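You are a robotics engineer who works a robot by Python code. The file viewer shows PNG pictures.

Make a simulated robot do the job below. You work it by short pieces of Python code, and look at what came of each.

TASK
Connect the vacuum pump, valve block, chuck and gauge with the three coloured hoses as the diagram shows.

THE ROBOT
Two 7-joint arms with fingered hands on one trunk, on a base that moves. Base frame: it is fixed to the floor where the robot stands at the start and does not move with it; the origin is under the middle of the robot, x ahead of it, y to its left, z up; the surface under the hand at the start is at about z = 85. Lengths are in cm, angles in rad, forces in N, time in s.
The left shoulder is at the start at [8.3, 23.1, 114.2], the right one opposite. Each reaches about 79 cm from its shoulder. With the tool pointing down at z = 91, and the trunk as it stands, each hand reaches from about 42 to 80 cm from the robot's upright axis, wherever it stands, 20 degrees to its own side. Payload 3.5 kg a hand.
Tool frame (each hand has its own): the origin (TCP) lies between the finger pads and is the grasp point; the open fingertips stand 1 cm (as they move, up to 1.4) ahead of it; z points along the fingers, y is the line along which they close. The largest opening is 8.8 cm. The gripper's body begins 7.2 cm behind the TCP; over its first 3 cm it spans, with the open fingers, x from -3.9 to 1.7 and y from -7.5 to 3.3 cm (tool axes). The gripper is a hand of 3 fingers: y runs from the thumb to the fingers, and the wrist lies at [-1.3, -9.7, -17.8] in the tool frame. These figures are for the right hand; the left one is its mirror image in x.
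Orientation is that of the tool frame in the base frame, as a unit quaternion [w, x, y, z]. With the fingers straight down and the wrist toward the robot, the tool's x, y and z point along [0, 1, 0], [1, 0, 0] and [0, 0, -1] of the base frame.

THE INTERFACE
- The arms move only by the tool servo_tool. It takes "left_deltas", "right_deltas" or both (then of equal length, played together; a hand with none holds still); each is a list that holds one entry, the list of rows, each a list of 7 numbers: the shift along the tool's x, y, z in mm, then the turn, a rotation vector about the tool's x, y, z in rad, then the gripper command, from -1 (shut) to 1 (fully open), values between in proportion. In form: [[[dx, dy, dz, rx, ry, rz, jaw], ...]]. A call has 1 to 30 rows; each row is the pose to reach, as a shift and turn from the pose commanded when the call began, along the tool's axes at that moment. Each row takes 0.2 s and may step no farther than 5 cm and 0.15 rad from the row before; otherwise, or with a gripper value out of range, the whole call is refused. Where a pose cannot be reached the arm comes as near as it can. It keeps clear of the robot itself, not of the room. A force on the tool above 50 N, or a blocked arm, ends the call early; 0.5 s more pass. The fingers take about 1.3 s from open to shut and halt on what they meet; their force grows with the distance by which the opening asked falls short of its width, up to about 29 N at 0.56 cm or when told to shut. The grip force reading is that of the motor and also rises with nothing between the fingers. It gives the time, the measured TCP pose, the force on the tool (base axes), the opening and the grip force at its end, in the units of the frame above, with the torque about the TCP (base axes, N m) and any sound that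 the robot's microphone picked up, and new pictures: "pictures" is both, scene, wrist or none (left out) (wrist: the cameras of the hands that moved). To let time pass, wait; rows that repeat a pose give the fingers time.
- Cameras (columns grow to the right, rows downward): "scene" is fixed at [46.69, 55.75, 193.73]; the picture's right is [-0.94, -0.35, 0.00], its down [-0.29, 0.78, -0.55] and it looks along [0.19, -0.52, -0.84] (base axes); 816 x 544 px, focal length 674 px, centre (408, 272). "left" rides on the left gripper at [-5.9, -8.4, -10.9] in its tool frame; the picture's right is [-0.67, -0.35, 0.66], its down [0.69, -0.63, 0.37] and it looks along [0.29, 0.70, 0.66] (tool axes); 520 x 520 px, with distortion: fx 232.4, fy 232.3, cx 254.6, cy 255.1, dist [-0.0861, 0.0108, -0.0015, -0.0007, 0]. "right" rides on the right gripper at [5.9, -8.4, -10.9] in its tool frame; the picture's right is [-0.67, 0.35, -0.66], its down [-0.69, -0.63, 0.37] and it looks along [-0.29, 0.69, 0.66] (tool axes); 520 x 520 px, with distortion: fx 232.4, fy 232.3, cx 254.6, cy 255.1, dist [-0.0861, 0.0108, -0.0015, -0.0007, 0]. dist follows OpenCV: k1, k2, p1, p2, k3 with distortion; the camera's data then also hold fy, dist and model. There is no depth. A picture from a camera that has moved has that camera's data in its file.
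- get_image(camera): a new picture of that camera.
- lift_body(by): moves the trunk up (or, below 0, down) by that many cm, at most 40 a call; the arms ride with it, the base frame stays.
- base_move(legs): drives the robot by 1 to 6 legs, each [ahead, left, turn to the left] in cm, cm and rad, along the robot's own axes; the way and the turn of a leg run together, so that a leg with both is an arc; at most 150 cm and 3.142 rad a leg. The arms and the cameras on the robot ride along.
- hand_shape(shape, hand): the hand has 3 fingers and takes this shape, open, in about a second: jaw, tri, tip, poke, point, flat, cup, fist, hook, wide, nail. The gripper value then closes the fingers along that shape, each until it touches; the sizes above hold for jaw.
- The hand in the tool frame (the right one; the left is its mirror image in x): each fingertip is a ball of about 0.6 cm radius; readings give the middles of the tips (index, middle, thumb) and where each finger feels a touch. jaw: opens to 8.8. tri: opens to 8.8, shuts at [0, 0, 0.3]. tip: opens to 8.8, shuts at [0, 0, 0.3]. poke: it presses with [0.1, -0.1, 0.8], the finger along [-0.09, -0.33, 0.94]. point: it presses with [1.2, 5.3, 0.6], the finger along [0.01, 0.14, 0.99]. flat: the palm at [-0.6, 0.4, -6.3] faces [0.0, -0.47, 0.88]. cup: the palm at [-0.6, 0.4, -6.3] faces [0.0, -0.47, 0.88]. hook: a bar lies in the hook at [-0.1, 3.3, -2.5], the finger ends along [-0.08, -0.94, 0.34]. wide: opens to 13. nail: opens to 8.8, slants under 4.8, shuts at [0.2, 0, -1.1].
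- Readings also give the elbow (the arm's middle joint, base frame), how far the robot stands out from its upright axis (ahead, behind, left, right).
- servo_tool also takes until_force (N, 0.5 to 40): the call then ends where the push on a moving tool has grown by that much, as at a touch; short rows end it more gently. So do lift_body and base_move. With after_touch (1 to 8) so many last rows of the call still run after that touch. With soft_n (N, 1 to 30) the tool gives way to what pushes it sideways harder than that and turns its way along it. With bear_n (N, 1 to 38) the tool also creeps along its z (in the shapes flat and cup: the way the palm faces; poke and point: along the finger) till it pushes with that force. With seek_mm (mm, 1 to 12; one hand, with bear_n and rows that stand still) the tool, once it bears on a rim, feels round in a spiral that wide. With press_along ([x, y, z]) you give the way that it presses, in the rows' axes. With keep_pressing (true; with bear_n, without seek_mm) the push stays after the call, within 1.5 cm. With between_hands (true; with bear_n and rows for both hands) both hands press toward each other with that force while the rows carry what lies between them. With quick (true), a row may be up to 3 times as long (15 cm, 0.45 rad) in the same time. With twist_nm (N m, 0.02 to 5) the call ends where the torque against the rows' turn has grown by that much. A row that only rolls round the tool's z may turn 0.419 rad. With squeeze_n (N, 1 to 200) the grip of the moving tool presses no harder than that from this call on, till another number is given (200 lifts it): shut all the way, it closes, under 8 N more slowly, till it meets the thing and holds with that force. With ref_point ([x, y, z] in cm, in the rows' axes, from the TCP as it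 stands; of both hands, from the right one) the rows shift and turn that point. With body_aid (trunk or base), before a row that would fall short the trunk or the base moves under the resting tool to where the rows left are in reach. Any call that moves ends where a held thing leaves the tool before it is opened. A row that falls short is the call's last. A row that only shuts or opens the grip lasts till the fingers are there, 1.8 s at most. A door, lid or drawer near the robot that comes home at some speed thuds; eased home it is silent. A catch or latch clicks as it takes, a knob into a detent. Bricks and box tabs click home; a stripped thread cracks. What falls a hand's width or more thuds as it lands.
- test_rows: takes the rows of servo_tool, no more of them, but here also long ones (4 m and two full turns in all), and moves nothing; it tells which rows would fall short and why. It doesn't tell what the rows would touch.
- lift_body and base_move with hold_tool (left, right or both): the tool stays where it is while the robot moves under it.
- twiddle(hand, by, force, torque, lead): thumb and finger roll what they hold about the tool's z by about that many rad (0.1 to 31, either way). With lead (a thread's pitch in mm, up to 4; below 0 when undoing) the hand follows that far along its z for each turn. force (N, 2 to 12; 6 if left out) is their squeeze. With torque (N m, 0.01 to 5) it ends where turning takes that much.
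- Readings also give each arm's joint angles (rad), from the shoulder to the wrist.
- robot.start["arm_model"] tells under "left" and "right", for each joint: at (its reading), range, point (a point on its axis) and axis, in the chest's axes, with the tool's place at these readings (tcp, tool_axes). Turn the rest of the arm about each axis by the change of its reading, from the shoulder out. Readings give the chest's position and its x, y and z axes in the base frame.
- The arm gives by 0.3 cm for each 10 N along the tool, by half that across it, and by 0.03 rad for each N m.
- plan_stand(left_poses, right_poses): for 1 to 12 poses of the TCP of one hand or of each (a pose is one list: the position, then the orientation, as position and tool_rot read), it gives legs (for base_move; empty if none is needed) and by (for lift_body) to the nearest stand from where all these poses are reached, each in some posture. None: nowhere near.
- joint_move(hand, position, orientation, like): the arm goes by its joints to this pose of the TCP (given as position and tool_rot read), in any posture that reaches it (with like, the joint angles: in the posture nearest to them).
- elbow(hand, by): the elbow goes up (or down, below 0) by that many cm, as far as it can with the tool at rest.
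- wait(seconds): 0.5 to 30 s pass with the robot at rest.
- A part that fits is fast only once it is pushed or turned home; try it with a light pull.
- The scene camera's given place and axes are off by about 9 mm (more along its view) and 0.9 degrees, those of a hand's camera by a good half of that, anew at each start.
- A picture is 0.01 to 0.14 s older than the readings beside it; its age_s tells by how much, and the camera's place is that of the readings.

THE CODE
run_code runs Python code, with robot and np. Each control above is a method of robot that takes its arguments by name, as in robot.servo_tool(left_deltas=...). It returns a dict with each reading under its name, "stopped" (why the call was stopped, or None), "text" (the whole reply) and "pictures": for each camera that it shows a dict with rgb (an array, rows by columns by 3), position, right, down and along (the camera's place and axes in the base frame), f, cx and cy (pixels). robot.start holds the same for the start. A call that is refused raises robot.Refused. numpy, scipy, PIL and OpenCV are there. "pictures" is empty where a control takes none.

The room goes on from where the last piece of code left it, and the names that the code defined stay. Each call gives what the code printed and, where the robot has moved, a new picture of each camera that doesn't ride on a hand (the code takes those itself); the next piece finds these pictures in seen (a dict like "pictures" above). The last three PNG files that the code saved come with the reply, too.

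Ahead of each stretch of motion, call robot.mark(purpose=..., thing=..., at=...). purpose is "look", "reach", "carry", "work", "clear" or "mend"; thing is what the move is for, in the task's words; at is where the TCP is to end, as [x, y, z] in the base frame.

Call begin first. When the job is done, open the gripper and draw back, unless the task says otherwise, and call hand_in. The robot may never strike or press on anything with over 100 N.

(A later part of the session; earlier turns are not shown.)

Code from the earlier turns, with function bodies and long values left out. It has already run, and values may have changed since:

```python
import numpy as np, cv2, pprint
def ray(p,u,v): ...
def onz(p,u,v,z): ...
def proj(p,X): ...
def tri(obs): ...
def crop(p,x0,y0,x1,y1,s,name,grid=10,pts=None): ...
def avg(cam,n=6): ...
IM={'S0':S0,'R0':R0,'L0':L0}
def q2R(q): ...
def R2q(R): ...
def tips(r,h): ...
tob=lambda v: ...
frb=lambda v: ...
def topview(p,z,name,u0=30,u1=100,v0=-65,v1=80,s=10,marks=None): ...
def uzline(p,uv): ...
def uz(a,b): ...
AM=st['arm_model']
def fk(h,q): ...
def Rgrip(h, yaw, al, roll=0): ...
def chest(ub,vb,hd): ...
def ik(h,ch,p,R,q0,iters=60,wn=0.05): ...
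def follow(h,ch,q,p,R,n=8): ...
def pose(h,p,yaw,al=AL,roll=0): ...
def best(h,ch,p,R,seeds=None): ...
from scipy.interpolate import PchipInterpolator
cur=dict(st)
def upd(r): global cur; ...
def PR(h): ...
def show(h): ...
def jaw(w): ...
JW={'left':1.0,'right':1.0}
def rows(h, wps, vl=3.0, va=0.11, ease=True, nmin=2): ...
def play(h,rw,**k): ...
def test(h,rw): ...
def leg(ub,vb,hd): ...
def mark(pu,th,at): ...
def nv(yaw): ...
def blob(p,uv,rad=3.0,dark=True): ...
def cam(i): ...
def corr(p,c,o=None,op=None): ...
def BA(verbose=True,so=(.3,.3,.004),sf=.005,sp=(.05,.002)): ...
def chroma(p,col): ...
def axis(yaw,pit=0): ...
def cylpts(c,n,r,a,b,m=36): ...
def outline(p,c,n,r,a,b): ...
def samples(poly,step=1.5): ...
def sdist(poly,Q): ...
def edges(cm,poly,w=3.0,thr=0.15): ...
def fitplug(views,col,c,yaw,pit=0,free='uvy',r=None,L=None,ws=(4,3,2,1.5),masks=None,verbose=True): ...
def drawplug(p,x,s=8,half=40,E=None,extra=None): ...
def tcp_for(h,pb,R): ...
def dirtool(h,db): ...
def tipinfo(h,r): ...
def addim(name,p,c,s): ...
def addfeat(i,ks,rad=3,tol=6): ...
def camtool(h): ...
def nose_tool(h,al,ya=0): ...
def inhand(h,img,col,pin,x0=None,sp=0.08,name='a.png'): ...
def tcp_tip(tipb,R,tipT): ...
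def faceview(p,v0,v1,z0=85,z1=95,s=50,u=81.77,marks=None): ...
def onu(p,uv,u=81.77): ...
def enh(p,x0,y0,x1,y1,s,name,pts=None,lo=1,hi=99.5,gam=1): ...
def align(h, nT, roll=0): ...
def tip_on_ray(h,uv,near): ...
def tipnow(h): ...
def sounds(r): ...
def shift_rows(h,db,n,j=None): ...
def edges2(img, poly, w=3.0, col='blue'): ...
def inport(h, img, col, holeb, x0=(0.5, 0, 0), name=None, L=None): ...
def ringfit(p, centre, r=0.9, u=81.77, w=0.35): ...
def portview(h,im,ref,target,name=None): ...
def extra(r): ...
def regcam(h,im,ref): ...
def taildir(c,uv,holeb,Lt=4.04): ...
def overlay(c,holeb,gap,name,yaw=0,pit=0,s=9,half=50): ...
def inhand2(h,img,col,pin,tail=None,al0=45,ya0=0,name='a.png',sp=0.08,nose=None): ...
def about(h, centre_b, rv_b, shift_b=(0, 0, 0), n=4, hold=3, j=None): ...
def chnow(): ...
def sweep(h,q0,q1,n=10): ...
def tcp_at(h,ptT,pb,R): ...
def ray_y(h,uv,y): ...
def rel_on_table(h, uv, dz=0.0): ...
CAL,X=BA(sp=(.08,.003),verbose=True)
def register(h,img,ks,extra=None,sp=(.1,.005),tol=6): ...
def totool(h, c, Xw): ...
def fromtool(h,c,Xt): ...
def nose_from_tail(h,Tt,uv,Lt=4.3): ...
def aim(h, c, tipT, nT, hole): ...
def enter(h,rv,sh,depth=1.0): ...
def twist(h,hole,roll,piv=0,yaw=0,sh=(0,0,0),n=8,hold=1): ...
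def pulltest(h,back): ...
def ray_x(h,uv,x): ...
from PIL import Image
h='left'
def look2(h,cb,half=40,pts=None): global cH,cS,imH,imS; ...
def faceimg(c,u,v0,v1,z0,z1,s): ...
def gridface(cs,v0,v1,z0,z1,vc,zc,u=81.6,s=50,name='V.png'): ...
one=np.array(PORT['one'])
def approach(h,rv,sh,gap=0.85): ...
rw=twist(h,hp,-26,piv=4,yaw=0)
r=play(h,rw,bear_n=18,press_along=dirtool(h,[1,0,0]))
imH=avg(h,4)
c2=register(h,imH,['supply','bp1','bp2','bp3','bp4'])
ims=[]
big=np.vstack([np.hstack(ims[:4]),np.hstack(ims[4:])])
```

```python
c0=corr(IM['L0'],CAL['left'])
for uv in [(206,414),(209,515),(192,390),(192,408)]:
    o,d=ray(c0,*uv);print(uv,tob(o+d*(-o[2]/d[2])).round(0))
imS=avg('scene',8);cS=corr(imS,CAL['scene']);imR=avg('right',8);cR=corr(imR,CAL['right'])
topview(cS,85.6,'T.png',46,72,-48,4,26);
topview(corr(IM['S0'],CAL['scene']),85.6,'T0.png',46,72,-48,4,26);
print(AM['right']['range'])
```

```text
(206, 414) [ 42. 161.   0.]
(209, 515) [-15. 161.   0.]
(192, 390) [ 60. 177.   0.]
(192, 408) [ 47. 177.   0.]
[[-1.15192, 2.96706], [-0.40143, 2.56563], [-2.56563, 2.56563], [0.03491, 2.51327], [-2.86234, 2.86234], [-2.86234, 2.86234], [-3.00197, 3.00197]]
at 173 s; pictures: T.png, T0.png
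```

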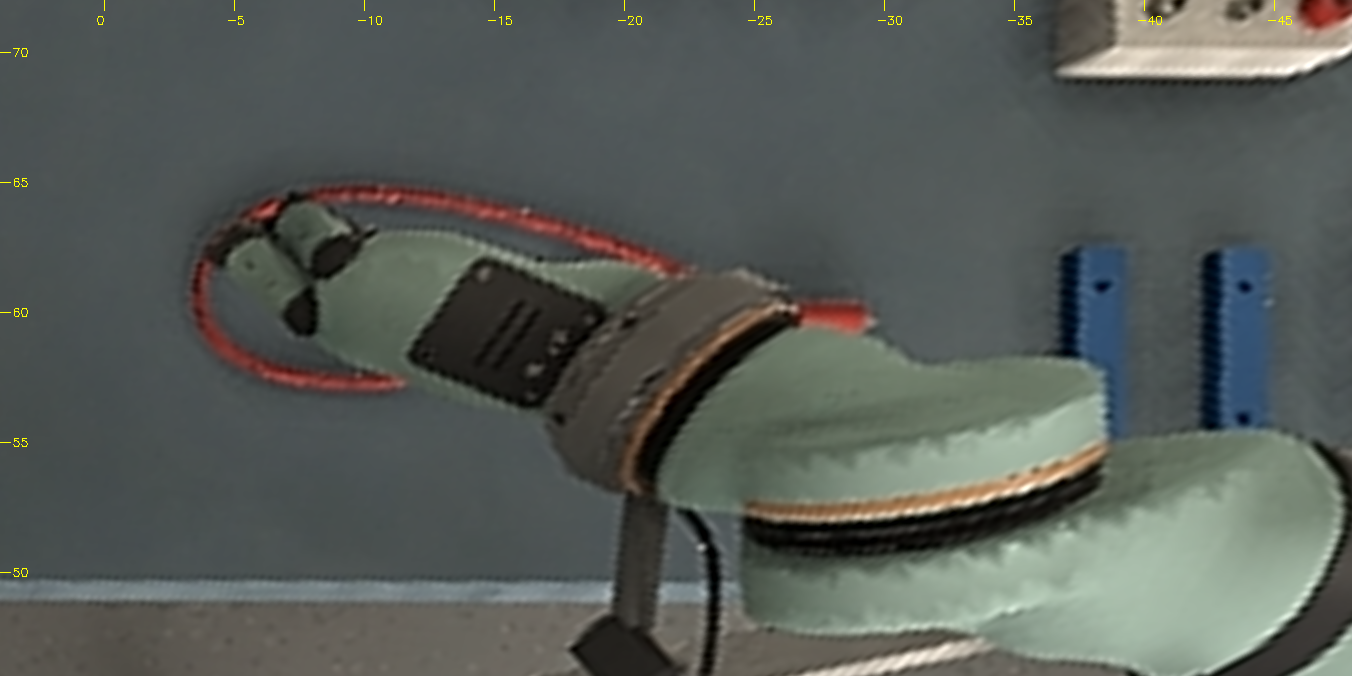

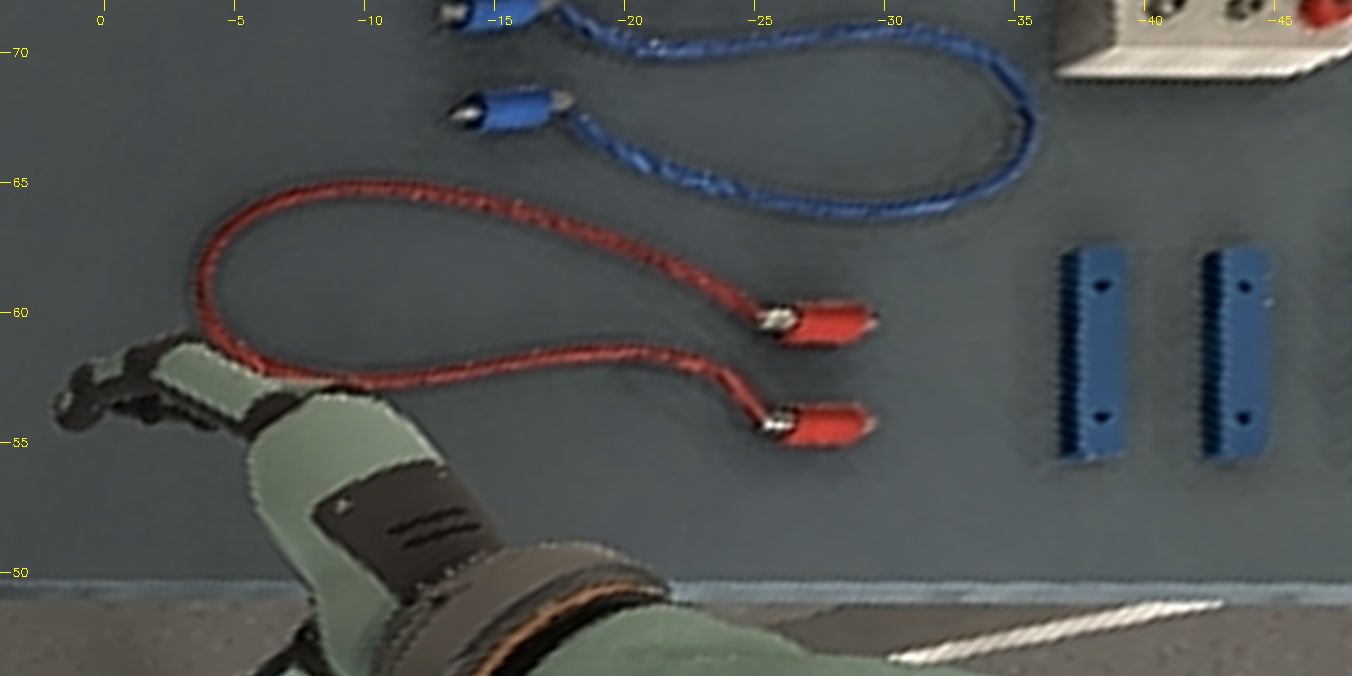

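```python
from PIL import ImageDraw
def ground(P):
    u,v=P[:,0],P[:,1]
    g=np.where((u>49.7)&(v<74.6),85.2,-100.)
    d=np.minimum(np.minimum(u-61,78-u),np.minimum(v-46,58-v))
    return g+np.clip(d/1.0+0.5,0,1)*1.1
def simhose(path,times,Lg=7,mu=0.7,mp=3,L=49,N=20,dt=3e-4,snap=0.5):
    l=L/N;n=N+3;m=np.ones(n)*l/2;m[-3:]+=mp/3;w=981*0.5;EI=w*Lg**3
    f=PchipInterpolator(times,np.array(path),axis=0);X_=np.array(path[0])-np.outer(np.arange(n)*l,[0,0,1.]);V=np.zeros((n,3));l0=np.full(n-1,l);l0[-2:]=2.15
    X_[-2]=X_[-3]-[0,0,2.15];X_[-1]=X_[-2]-[0,0,2.15]
    kb=np.full(n-2,EI/l**3);kb[-1]*=5;kb[-2]*=0.35;rad=np.full(n,.25);rad[-3:]=0.65
    T=np.arange(0,times[-1]+1,dt);H=f(np.minimum(T,times[-1]));out=[];ns=int(snap/dt)
    for i in range(len(T)):
        D=X_[1:]-X_[:-1];ln=np.sqrt((D*D).sum(1));t=D/ln[:,None]
        Fs=(2e6*(ln-l0)+150*((V[1:]-V[:-1])*t).sum(1))[:,None]*t;F=np.zeros((n,3));F[:-1]+=Fs;F[1:]-=Fs
        c=((t[1:]-t[:-1])*l+0.01*(V[2:]-2*V[1:-1]+V[:-2]))*kb[:,None];F[:-2]-=c;F[1:-1]+=2*c;F[2:]-=c
        V+=dt*(F/m[:,None]-[0,0,981]-1.5*V)
        g=ground(X_)+rad;pen=(g-X_[:,2])/dt-V[:,2];hit=(pen>0)&(X_[:,2]>g-1.5)
        jn=np.where(hit,np.minimum(pen,np.maximum(-V[:,2],0)+3),0);V[:,2]+=jn;sp=np.sqrt((V[:,:2]**2).sum(1))+1e-9;V[:,:2]*=np.maximum(0,1-mu*jn/sp)[:,None]
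        X_+=dt*V;V[0]=(H[i]-X_[0])*0;X_[0]=H[i]
        if i%ns==0 or i==len(T)-1: out.append(X_.copy())
    return out
def drawsim(outs,name):
    ims=[]
    for out in outs:
        s=9;im=np.full((int(48*s),int(55*s),3),255,np.uint8);P=lambda u,v:(int((85-v)*s),int((85-u)*s))
        cv2.rectangle(im,P(85,74.6),P(49.7,30),(200,210,220),-1);cv2.rectangle(im,P(78,58),P(61,46),(120,120,120),-1)
        cv2.polylines(im,[np.array([P(*a) for a in [(78,46.8),(70,47),(62,43.5),(56,36),(53.5,30)]])],False,(230,200,0),2)
        for k,X_ in enumerate(out):
            last=k==len(out)-1;col=(220,0,0) if last else (150,150,255)
            cv2.polylines(im,[np.array([P(*a[:2]) for a in X_])],False,col,2 if last else 1);cv2.line(im,P(*X_[-3,:2]),P(*X_[-1,:2]),col,6 if last else 2);cv2.circle(im,P(*X_[0,:2]),3,(0,150,0),-1)
        ims.append(im)
    Image.fromarray(np.vstack([np.hstack(ims[i:i+3]) for i in range(0,len(ims),3)])).save(name)
import time;t0=time.time()
pA=[(64,68,141),(63.5,67,137),(59,60,131),(52,49,122),(52,43,110),(61,45,98),(70,52,91),(72.3,52.8,89.6),(78.2,52.8,89.6)]
pB=[(64,68,141),(63.5,67,137),(60,61,131),(55,53,123),(54,48,112),(62,49,99),(70,52.5,91),(72.3,52.8,89.6),(78.2,52.8,89.6)]
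pC=[(60,69,141),(60,68,137),(59,61,131),(57,49,122),(57,42,110),(64,44,98),(70,52,91),(72.3,52.8,89.6),(78.2,52.8,89.6)]
tt=[0,0.6,1.3,2.2,3.2,4.3,5.2,5.6,6.4]
outs=[simhose(p_,tt,Lg=Lg) for Lg in (6,8.5) for p_ in (pA,pB,pC)];print(time.time()-t0)
drawsim(outs,'M.png')
```

```text
19.973173141479492
at 173 s; pictures: M.png
```

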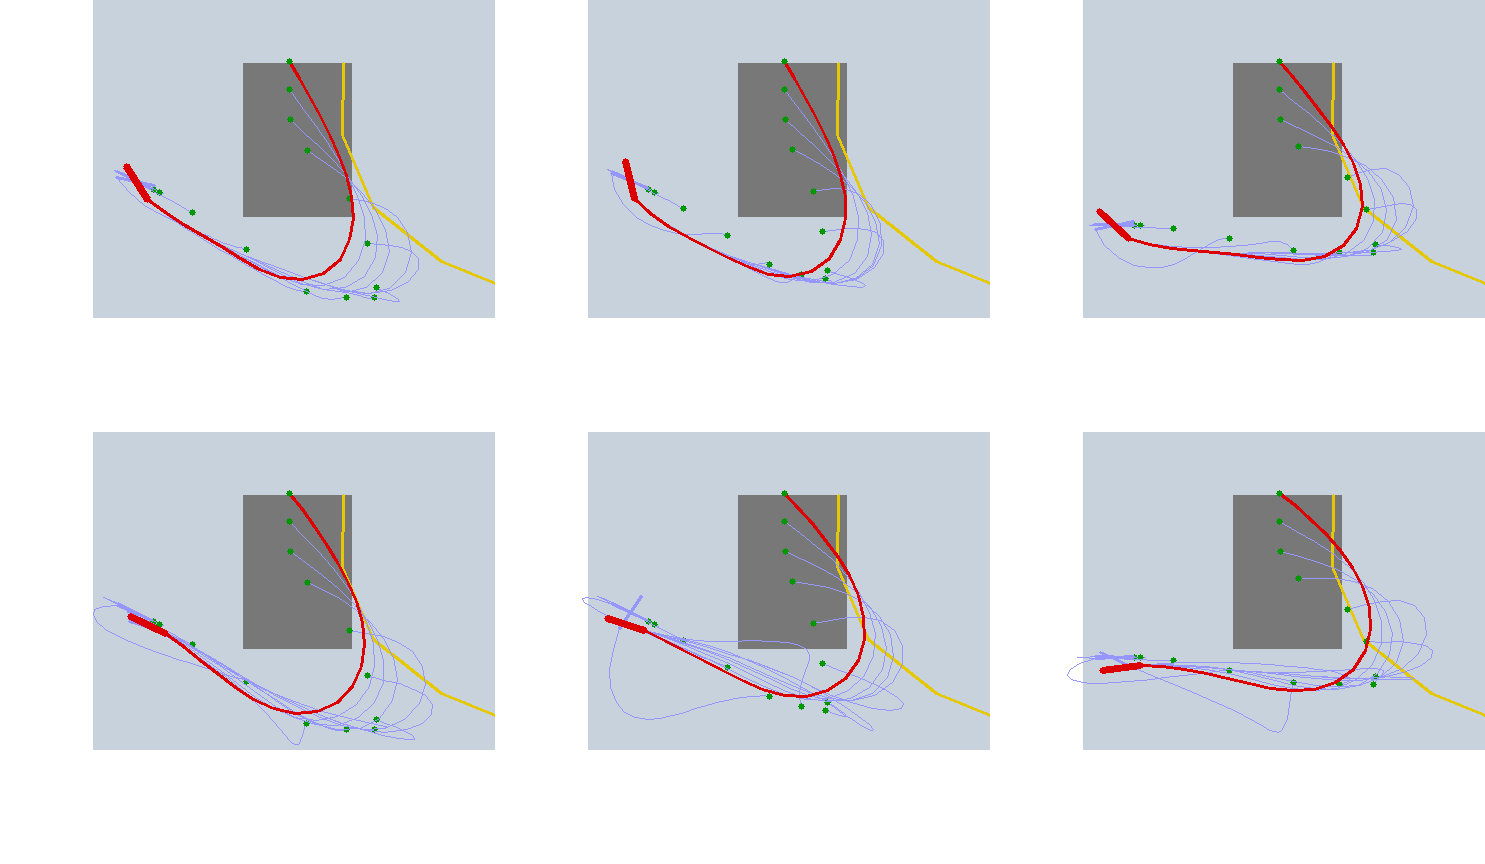

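```python
def rows2(wl,wr,**k):
    a=rows('left',wl,**k);b=rows('right',wr,**k);n=max(len(a),len(b))
    return rows('left',wl,**{**k,'nmin':n}),rows('right',wr,**{**k,'nmin':n})
def play2(a,b,**k):
    r=upd(robot.servo_tool(left_deltas=[a],right_deltas=[b],**k));JW['left']=a[-1][6];JW['right']=b[-1][6];show('left');show('right');return r
h='left';p,R=PR(h);pb=tob(p)
mark('clear','yellow hose',[57,58,99])
d=np.array(dirtool(h,[1,0,0]))*3.5
r=play(h,[[*map(float,d),0,0,0,-1],[*map(float,d),0,0,0,jaw(2.5)],[*map(float,d),0,0,0,jaw(2.5)]]);tipinfo(h,r)
p,R=PR(h);pb=tob(p)
wl=[(pb+[-0.9,0.8,2.1],None,None),(pb+[-6,3,5.5],Rgrip(h,2,36,-12),None),([57,58,99],Rgrip(h,28,38),jaw(1.8))]
RA=Rgrip('right',-93.5,38,-2.5);midR=np.array([0.17,0,-1.05])
hov=tcp_at('right',midR,[59.5,-25.6,88.6],RA)
wr=[([59,-14,96],Rgrip('right',-65,37),jaw(1.85)),(hov,RA,jaw(1.85))]
a,b=rows2(wl,wr,vl=2.6,va=0.1);print(len(a),len(b),robot.test_rows(left_deltas=[a],right_deltas=[b])['text'][:500])
```

```text
left t 175.4 stop None | tcp [80.402 46.404 88.96 ] F [-0.349  0.091  0.4  ] open 2.59 grip 0.0
   q [1.094, 0.836, -0.62, 0.716, 2.625, -1.306, -1.696] elbow [ 42.9  57.5 103.2] stand [11.4 17.7] -0.0 chest z 112.57
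   tips [[-0.13, 1.87, -1.15], [0.72, -0.22, -3.96], [-0.17, -1.92, -1.19]] touch None 
   bench [[79.62, 45.0, 90.46], [79.61, 48.52, 89.05]]
16 16 every row is in reach
left fingertips at the last pose, as now bent (base frame): [[72.4, 34.1, 99.8], [71.0, 36.1, 102.6], [71.7, 37.9, 99.8]]
right fingertips at the last pose, as now bent (base frame): [[49.3, -44.3, 88.5], [48.1, -42.6, 91.4], [46.4, -43.1, 88.6]]
at 175 s; pictures: scene
```

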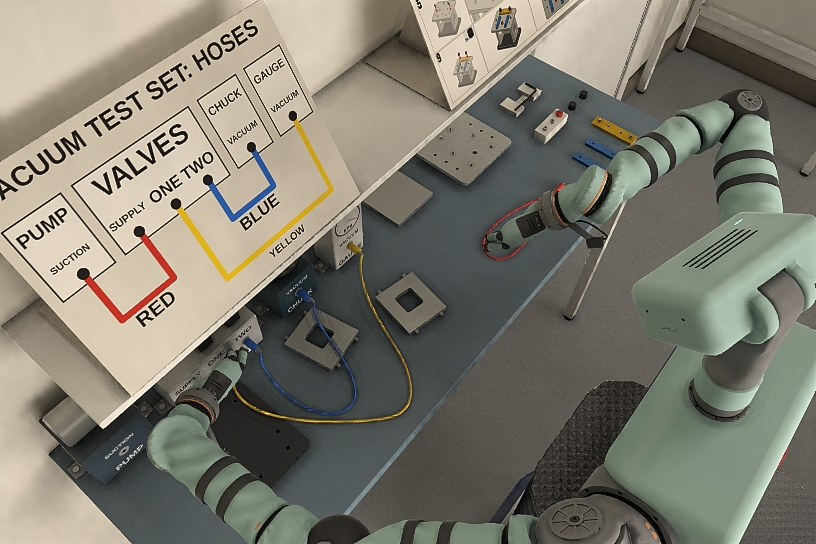

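```python
mark('reach','red hose',[59.5,-27.9,85.0])
r=play2(a,b)
h='right';tipinfo(h,r)
imH=avg(h,6);cH=corr(imH,CAL[h]);imS=avg('scene',6);cS=corr(imS,CAL['scene'])
for z in (85.7,85.85):
    xB,E2=fitplug([cH],'red',[55.65,-27.6,z],-90)
    xA,E=fitplug([cH],'red',[59.55,-27.6,z],-90)
Image.fromarray(np.hstack([drawplug(cH,x_,s=8,half=55,E=E_[0],extra=proj(cH,tips(cur,h))) for x_,E_ in ((xA,E),(xB,E2))])).save('a.png')
look2(h,[58,-27.5,86],pts=[[59.55,-27.6,85.85],[55.65,-27.6,85.85]])
```

```text
left t 179.8 stop None | tcp [57.105 58.03  99.08 ] F [ 0.563  0.513 -0.4  ] open 1.88 grip 0.1
   q [0.496, 2.208, -0.691, 2.183, 2.498, -0.15, -1.417] elbow [ 19.1  67.2 128.4] stand [11.4 17.7] -0.0 chest z 112.33
right t 179.8 stop None | tcp [ 59.418 -26.549  87.77 ] F [ 1.178 -0.65   0.   ] open 1.91 grip 0.1
   q [1.159, 1.555, -1.333, 2.103, 1.051, -1.602, 1.438] elbow [ 31.5 -33.7 114.7] stand [11.4 17.7] -0.0 chest z 112.33
   tips [[0.22, 1.47, -1.06], [-0.73, -0.24, -3.96], [0.22, -1.63, -1.07]] touch None 
   bench [[60.97, -25.82, 88.4], [57.88, -25.62, 88.56]]
{'u': 55.7, 'v': -27.33, 'z': 85.7, 'y': -89.43, 'p': 0.0, 'r': 0.7, 'L': 2.55} n [58] med 0.35
{'u': 59.58, 'v': -27.26, 'z': 85.7, 'y': -88.21, 'p': 0.0, 'r': 0.7, 'L': 2.55} n [58] med 0.28
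{'u': 55.64, 'v': -27.0, 'z': 85.85, 'y': -90.28, 'p': 0.0, 'r': 0.7, 'L': 2.55} n [59] med 0.68
{'u': 59.42, 'v': -27.0, 'z': 85.85, 'y': -86.66, 'p': 0.0, 'r': 0.7, 'L': 2.55} n [59] med 0.42
at 180 s; pictures: scene, a.png, V.png
```

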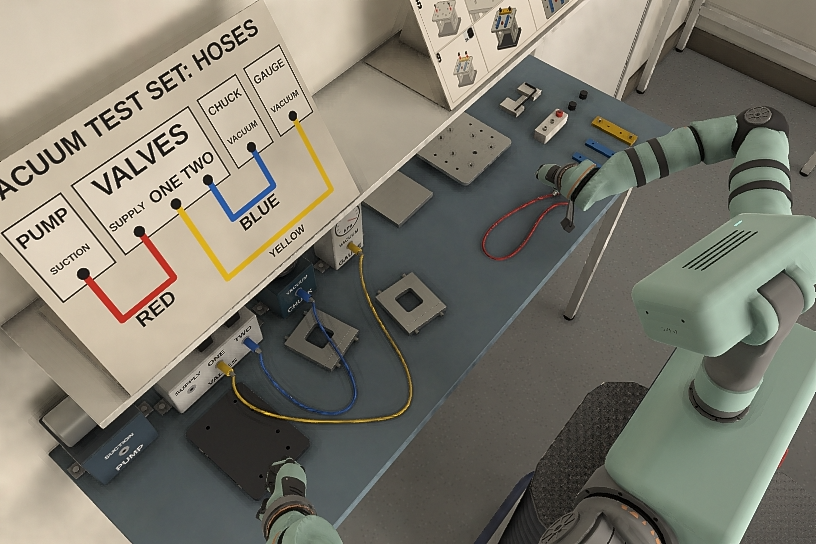

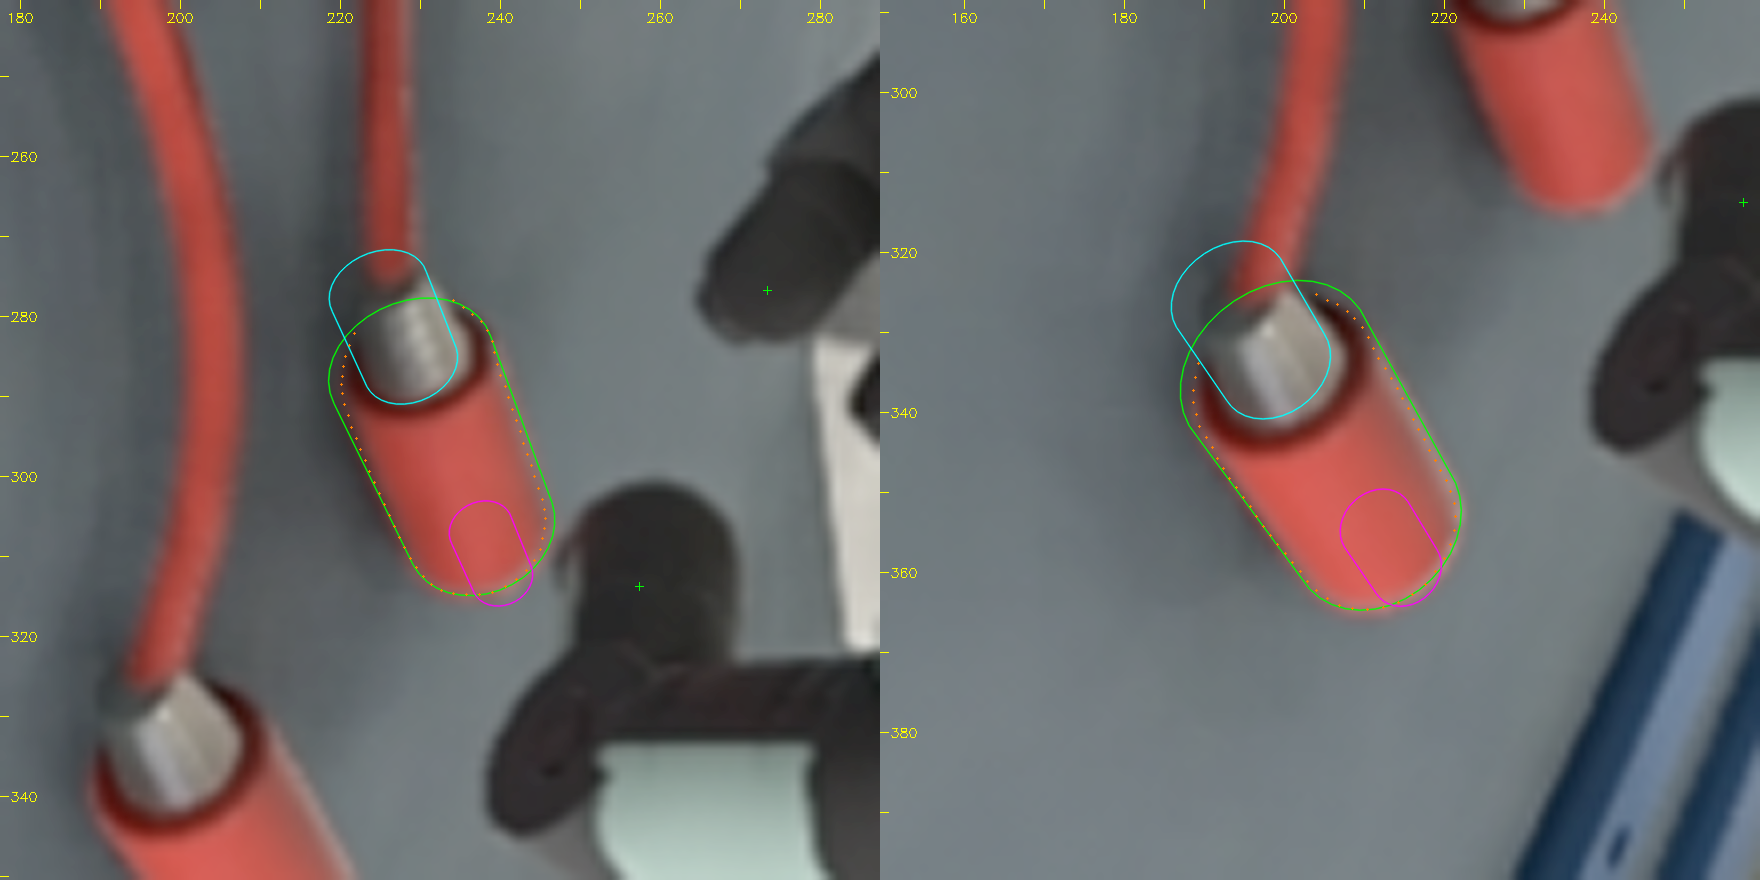

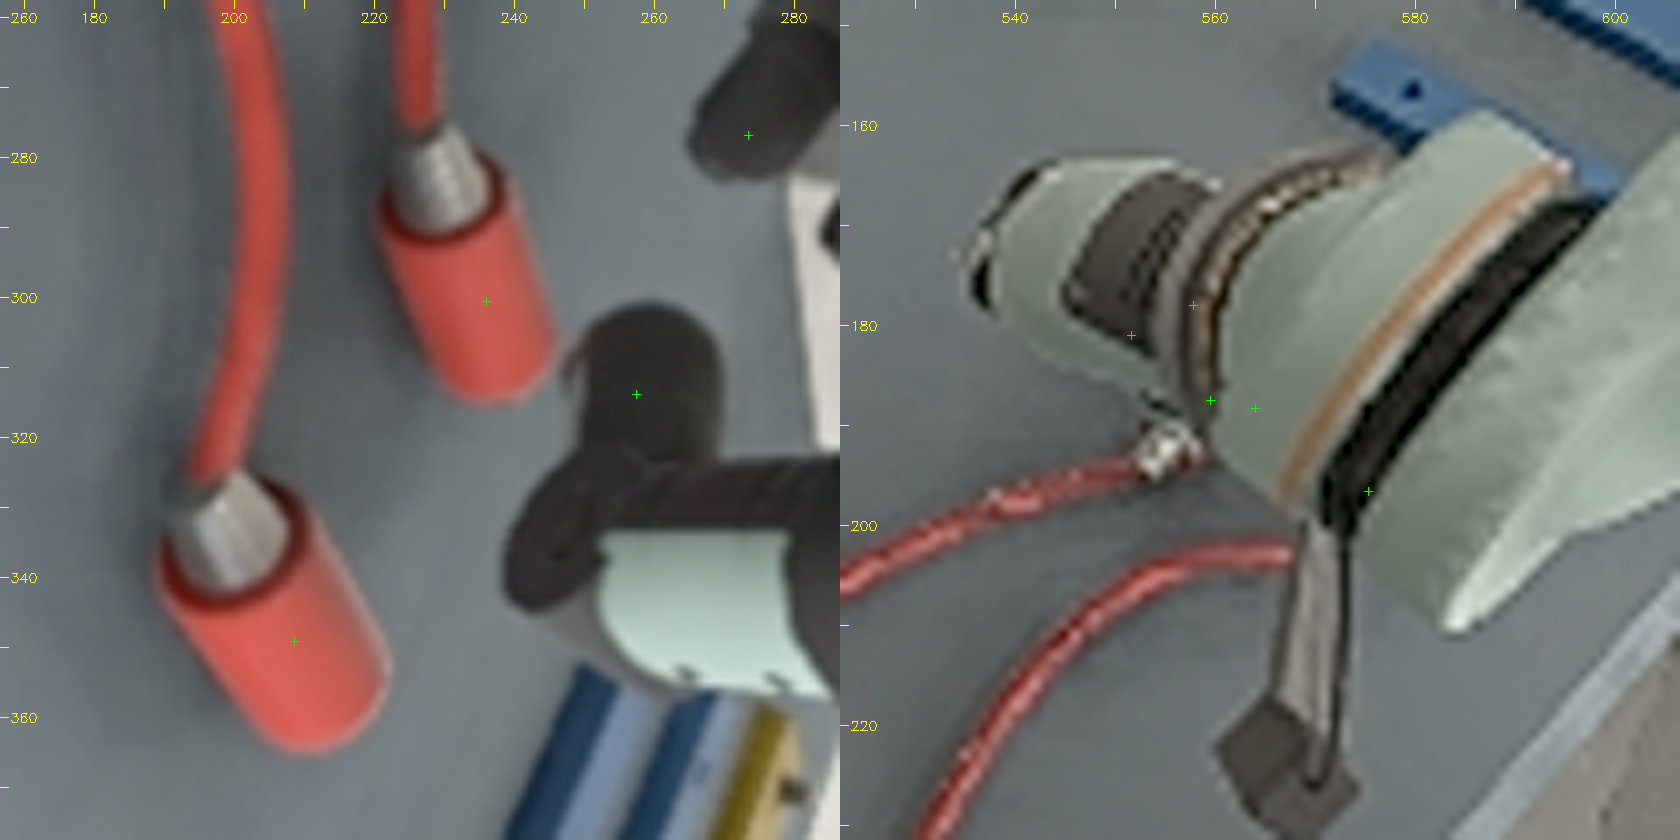

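```python
p,R=PR(h);ft=np.array(cur[h+'_fingertips']);midT=(ft[0]+ft[2])/2
w1=tcp_at(h,midT,[59.62,-25.75,86.4],RA)
r=play(h,rows(h,[(w1,RA,None)],vl=0.6),until_force=3);tipinfo(h,r)
look2(h,[58.5,-27,86],pts=[[59.6,-27.45,85.75]])
for z in (85.6,85.75): xA,E=fitplug([cH],'red',[59.6,-27.4,z],-90,free='uv')
```

```text
right t 181.3 stop None | tcp [ 59.693 -26.549  85.78 ] F [-0.516  0.88   0.2  ] open 1.91 grip 0.0
   q [1.119, 1.52, -1.347, 2.075, 0.981, -1.583, 1.468] elbow [ 32.2 -33.5 113.6] stand [11.4 17.7] -0.0 chest z 112.33
   tips [[0.22, 1.47, -1.06], [-0.73, -0.24, -3.96], [0.22, -1.63, -1.07]] touch None 
   bench [[61.23, -25.81, 86.43], [58.14, -25.62, 86.54]]
{'u': 59.64, 'v': -27.57, 'z': 85.6, 'y': -90.0, 'p': 0.0, 'r': 0.7, 'L': 2.55} n [30] med 0.33
{'u': 59.44, 'v': -27.28, 'z': 85.75, 'y': -90.0, 'p': 0.0, 'r': 0.7, 'L': 2.55} n [30] med 0.28
at 181 s; pictures: scene, V.png
```

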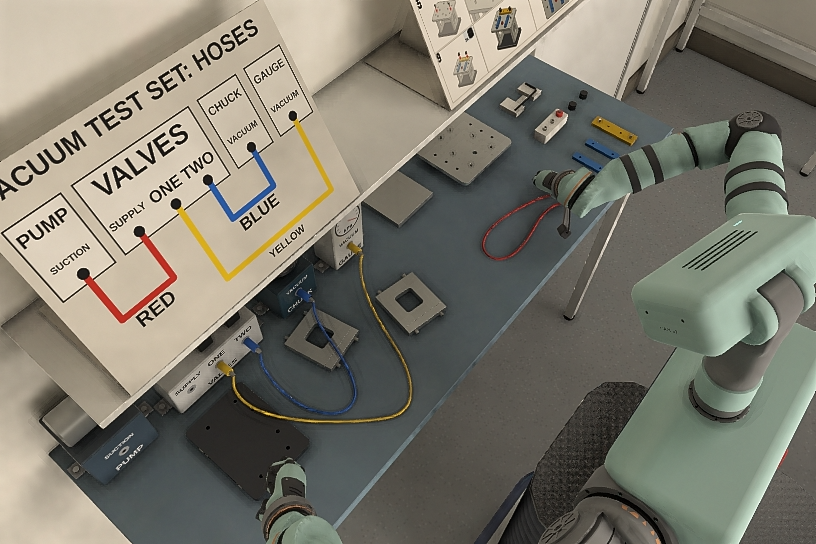

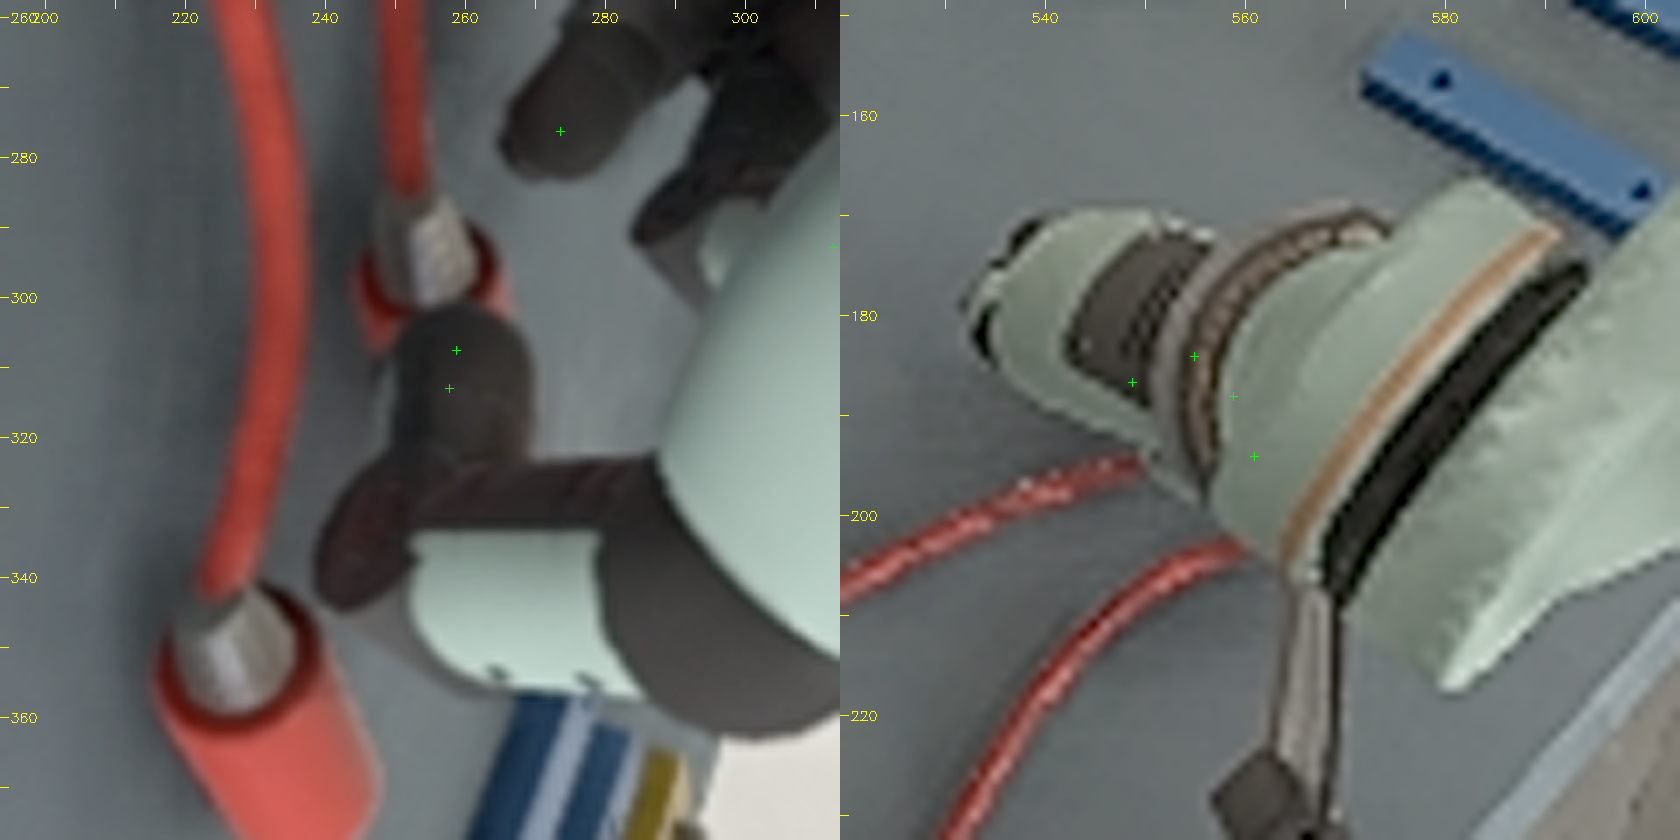

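```python
w2=tcp_at(h,midT,[59.56,-26.85,86.05],RA); w3=tcp_at(h,midT,[59.56,-27.0,85.4],RA)
r=play(h,rows(h,[(w2,RA,None),(w3,RA,None)],vl=0.22,ease=False),until_force=3);tipinfo(h,r)
look2(h,[58.5,-27,86],pts=[[59.6,-27.45,85.75]])
p,R=PR(h);ft=np.array(cur[h+'_fingertips']);pin=(ft[0]+ft[2])/2
x,tipT,nT=inhand2(h,imH,'red',pin,al0=38,ya0=0,name='a.png',sp=0.15)
```

```text
right t 183.7 stop stopped in row 9 (right hand): the force on the tool changed by as much as was asked; the commanded pose now lies on the row's line, as far along as the tool got | tcp [ 59.64  -27.647  85.05 ] F [ 0.698 -0.182  2.4  ] open 1.82 grip 0.0
   q [1.094, 1.534, -1.349, 2.047, 0.948, -1.517, 1.436] elbow [ 31.3 -34.  113.4] stand [11.4 17.7] -0.0 chest z 112.33
   tips [[0.22, 1.47, -1.06], [-0.73, -0.24, -3.96], [0.1, -1.58, -1.08]] touch [[0.51, 1.12, -0.54], None, None] 
   bench [[61.18, -26.92, 85.69], [58.14, -26.82, 85.91]]
centre [-0.165 -0.101 -0.766] tilt 36.4 yaw -0.6 pinch behind centre 0.44 nose tip [-1.89  -0.124  0.508] n 38 med 0.09
at 184 s; pictures: scene, V.png, a.png
```

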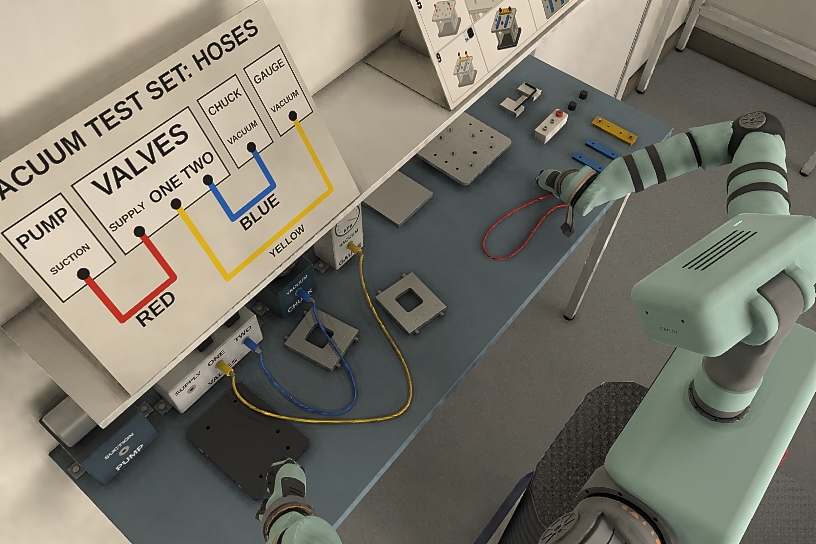

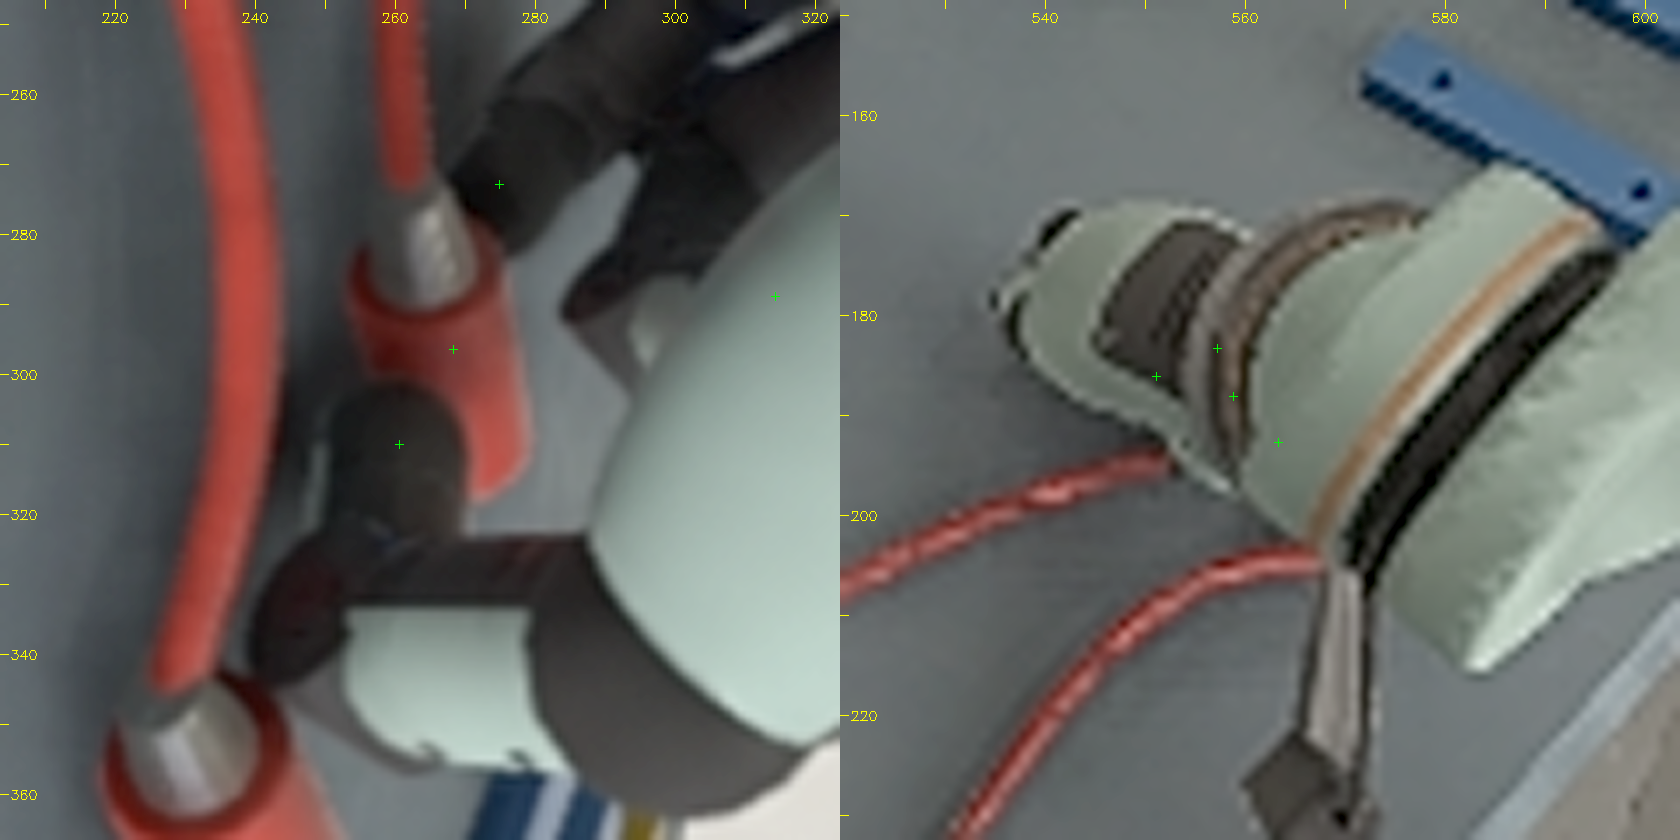

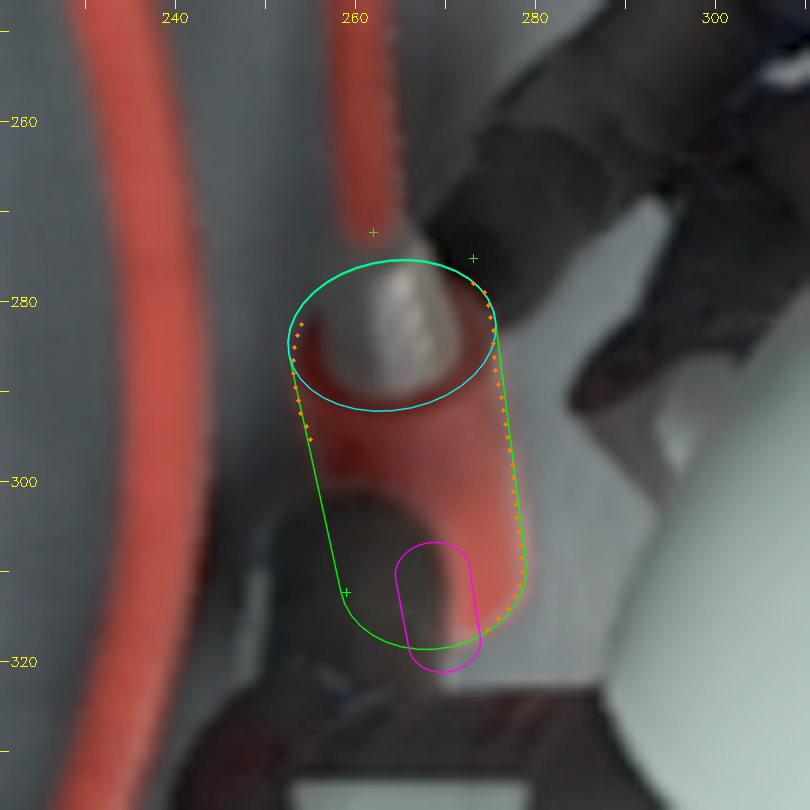

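```python
r=play(h,[[0,0,0,0,0,0,-1],[0,0,0,0,0,0,-1]],squeeze_n=7);tipinfo(h,r)
p,R=PR(h);pb=tob(p)
if cur[h+'_opening']>0.7:
    mark('carry','red hose',[80,52.76,88.7])
    r=play(h,rows(h,[(pb+[0,0.3,2.0],None,None)],vl=0.7,ease=False));tipinfo(h,r)
imH=avg(h,6);ft=np.array(cur[h+'_fingertips']);pin=(ft[0]+ft[2])/2
x,tipT,nT=inhand2(h,imH,'red',pin,al0=38,ya0=0,name='a.png',sp=0.15)
wp=[([60,-23.5,95],Rgrip(h,-87,55),None),([60,-18.5,106],Rgrip(h,-72,83),None),([59,-17,120],Rgrip(h,-52,106),None),([58,-21,134],Rgrip(h,-36,118),None),([57.5,-24,146],Rgrip(h,-25,122),None)]
rw=rows(h,wp,vl=2.8,va=0.11);print(len(rw),robot.test_rows(right_deltas=[rw])['text'][:600])
q=cur['right_joint angles']
for p_,R_,_ in wp:
    q,e,pts,m=ik(h,chnow(),frb(p_),R_,q);print(q.round(2),round(e,2),round(m,2),'elb',pts[3].round(0),'wr',pts[5].round(0))
ch=chest(12,47,0)
for p_,R_ in [([58,5.5,146],Rgrip(h,-25,122)),([60,35,146],Rgrip(h,10,122)),([64,66,145],Rgrip(h,35,122)),([56,54,133],Rgrip(h,20,118)),([52,45,124],Rgrip(h,10,112)),([53,42,111],Rgrip(h,10,95)),([61,45,99],Rgrip(h,15,65)),([70,52,92],Rgrip(h,5,40)),([75,52.8,89],Rgrip(h,0,33,5)),([80.5,52.8,89],Rgrip(h,0,33,-20)),([80.5,52.8,89],Rgrip(h,0,33,20))]:
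    q,e,pts,m=ik(h,ch,frb(p_),R_,q);print(p_,q.round(2),round(e,2),round(m,2),'elb',pts[3].round(0),'wr',pts[5].round(0))
```

```text
right t 185.2 stop None | tcp [ 59.627 -27.641  85.04 ] F [-0.393  1.134  1.2  ] open 1.11 grip 3.4
   q [1.094, 1.534, -1.349, 2.047, 0.949, -1.517, 1.436] elbow [ 31.3 -34.  113.4] stand [11.4 17.7] -0.0 chest z 112.33
   tips [[0.16, 1.07, -1.13], [-0.77, -0.32, -4.7], [0.18, -1.29, -1.25]] touch [[0.36, 0.55, -0.86], None, [0.15, -0.81, -1.16]] 
   bench [[60.78, -26.89, 85.79], [58.43, -26.66, 85.98]]
right t 186.3 stop None | tcp [ 59.621 -27.41   86.96 ] F [ 0.265 -1.072  0.3  ] open 1.13 grip 2.9
   q [1.124, 1.56, -1.326, 2.077, 1.007, -1.548, 1.417] elbow [ 31.  -34.  114.9] stand [11.4 17.7] -0.0 chest z 112.33
   tips [[0.16, 1.07, -1.13], [-0.62, -0.31, -4.45], [0.23, -1.17, -1.19]] touch [[0.17, 0.54, -1.11], None, [0.23, -0.67, -1.22]] 
   bench [[60.77, -26.66, 87.71], [58.54, -26.44, 87.81]]
centre [-0.159 -0.057 -0.807] tilt 35.7 yaw -2.2 pinch behind centre 0.49 nose tip [-1.9   -0.139  0.444] n 34 med 0.07
25 right hand would fall short: row 13, 14, 15, 16, 17, 18, 19, 20 (row 13: joint 4 at its end (1 is at the shoulder); short by 2.8 cm and 0.105 rad; another posture of the arm reaches the last pose; with body_aid the robot looks for a place from which the rows are in reach)
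right fingertips at the last pose, as now bent (base frame): [[46.7, -39.9, 145.2], [43.3, -38.4, 144.2], [45.1, -41.4, 145.2]]
[ 1.26  1.48 -1.31  2.24  1.11 -2.04  1.47] 0.0 0.28 elb [ 34. -33. 115.] wr [ 50. -10. 106.]
[ 1.4   1.43 -1.35  2.43  1.06 -2.45  1.3 ] 0.0 0.08 elb [ 36. -31. 116.] wr [ 45.  -5. 109.]
[ 1.56  1.79 -1.3   2.51  0.48 -1.76  0.62] 3.88 0.0 elb [ 27. -34. 122.] wr [ 43. -11. 117.]
[ 1.69  2.19 -1.18  2.39  0.1  -0.71  0.35] 0.0 0.13 elb [ 14. -34. 124.] wr [ 39. -19. 127.]
[ 1.57  2.19 -0.85  1.98  0.16 -0.09  0.11] 0.0 0.37 elb [ 14. -33. 125.] wr [ 39. -26. 138.]
[58, 5.5, 146] [ 1.53  2.19 -0.8   1.98  0.18 -0.1   0.11] 0.0 0.37 elb [ 15.  -4. 125.] wr [ 40.   3. 138.]
[60, 35, 146] [ 1.65  1.34 -0.55  2.05  0.91 -0.46 -0.62] 0.0 0.46 elb [ 38.   0. 121.] wr [ 46.  23. 138.]
[64, 66, 145] [ 2.    0.48 -0.9   1.33  0.68 -0.05 -0.83] 0.0 0.88 elb [ 49.  25. 124.] wr [ 57.  49. 137.]
[56, 54, 133] [ 1.44  0.54 -0.56  2.22  0.55 -0.94 -0.59] 0.0 0.29 elb [ 50.  17. 108.] wr [ 44.  39. 126.]
[52, 45, 124] [ 1.08  0.58 -0.45  2.51  0.6  -1.34 -0.53] 5.98 0.0 elb [45. 13. 99.] wr [ 41.  33. 119.]
[53, 42, 111] [ 0.61  0.6  -0.42  2.51  0.65 -1.2  -0.7 ] 9.01 0.0 elb [35.  9. 90.] wr [ 42.  29. 109.]
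[61, 45, 99] [ 0.76  0.62 -0.52  2.26  1.06 -1.17 -0.69] 0.0 0.26 elb [38.  9. 92.] wr [ 48.  32. 108.]
[70, 52, 92] [ 1.07  0.35 -0.64  1.62  1.17 -1.3  -0.49] 0.0 0.75 elb [45. 20. 96.] wr [ 60.  41. 106.]
[75, 52.8, 89] [ 1.14  0.26 -0.6   1.27  1.24 -1.16 -0.62] 0.0 0.66 elb [46. 23. 97.] wr [ 66.  42. 104.]
[80.5, 52.8, 89] [ 1.53  0.06 -0.71  0.59  1.23 -1.26 -0.8 ] 0.0 0.46 elb [ 49.  32. 106.] wr [ 72.  49. 107.]
[80.5, 52.8, 89] [ 1.18  0.19 -0.44  0.91  1.53 -0.92 -1.12] 0.0 0.59 elb [47. 25. 98.] wr [ 72.  38. 100.]
at 186 s; pictures: scene, a.png
```

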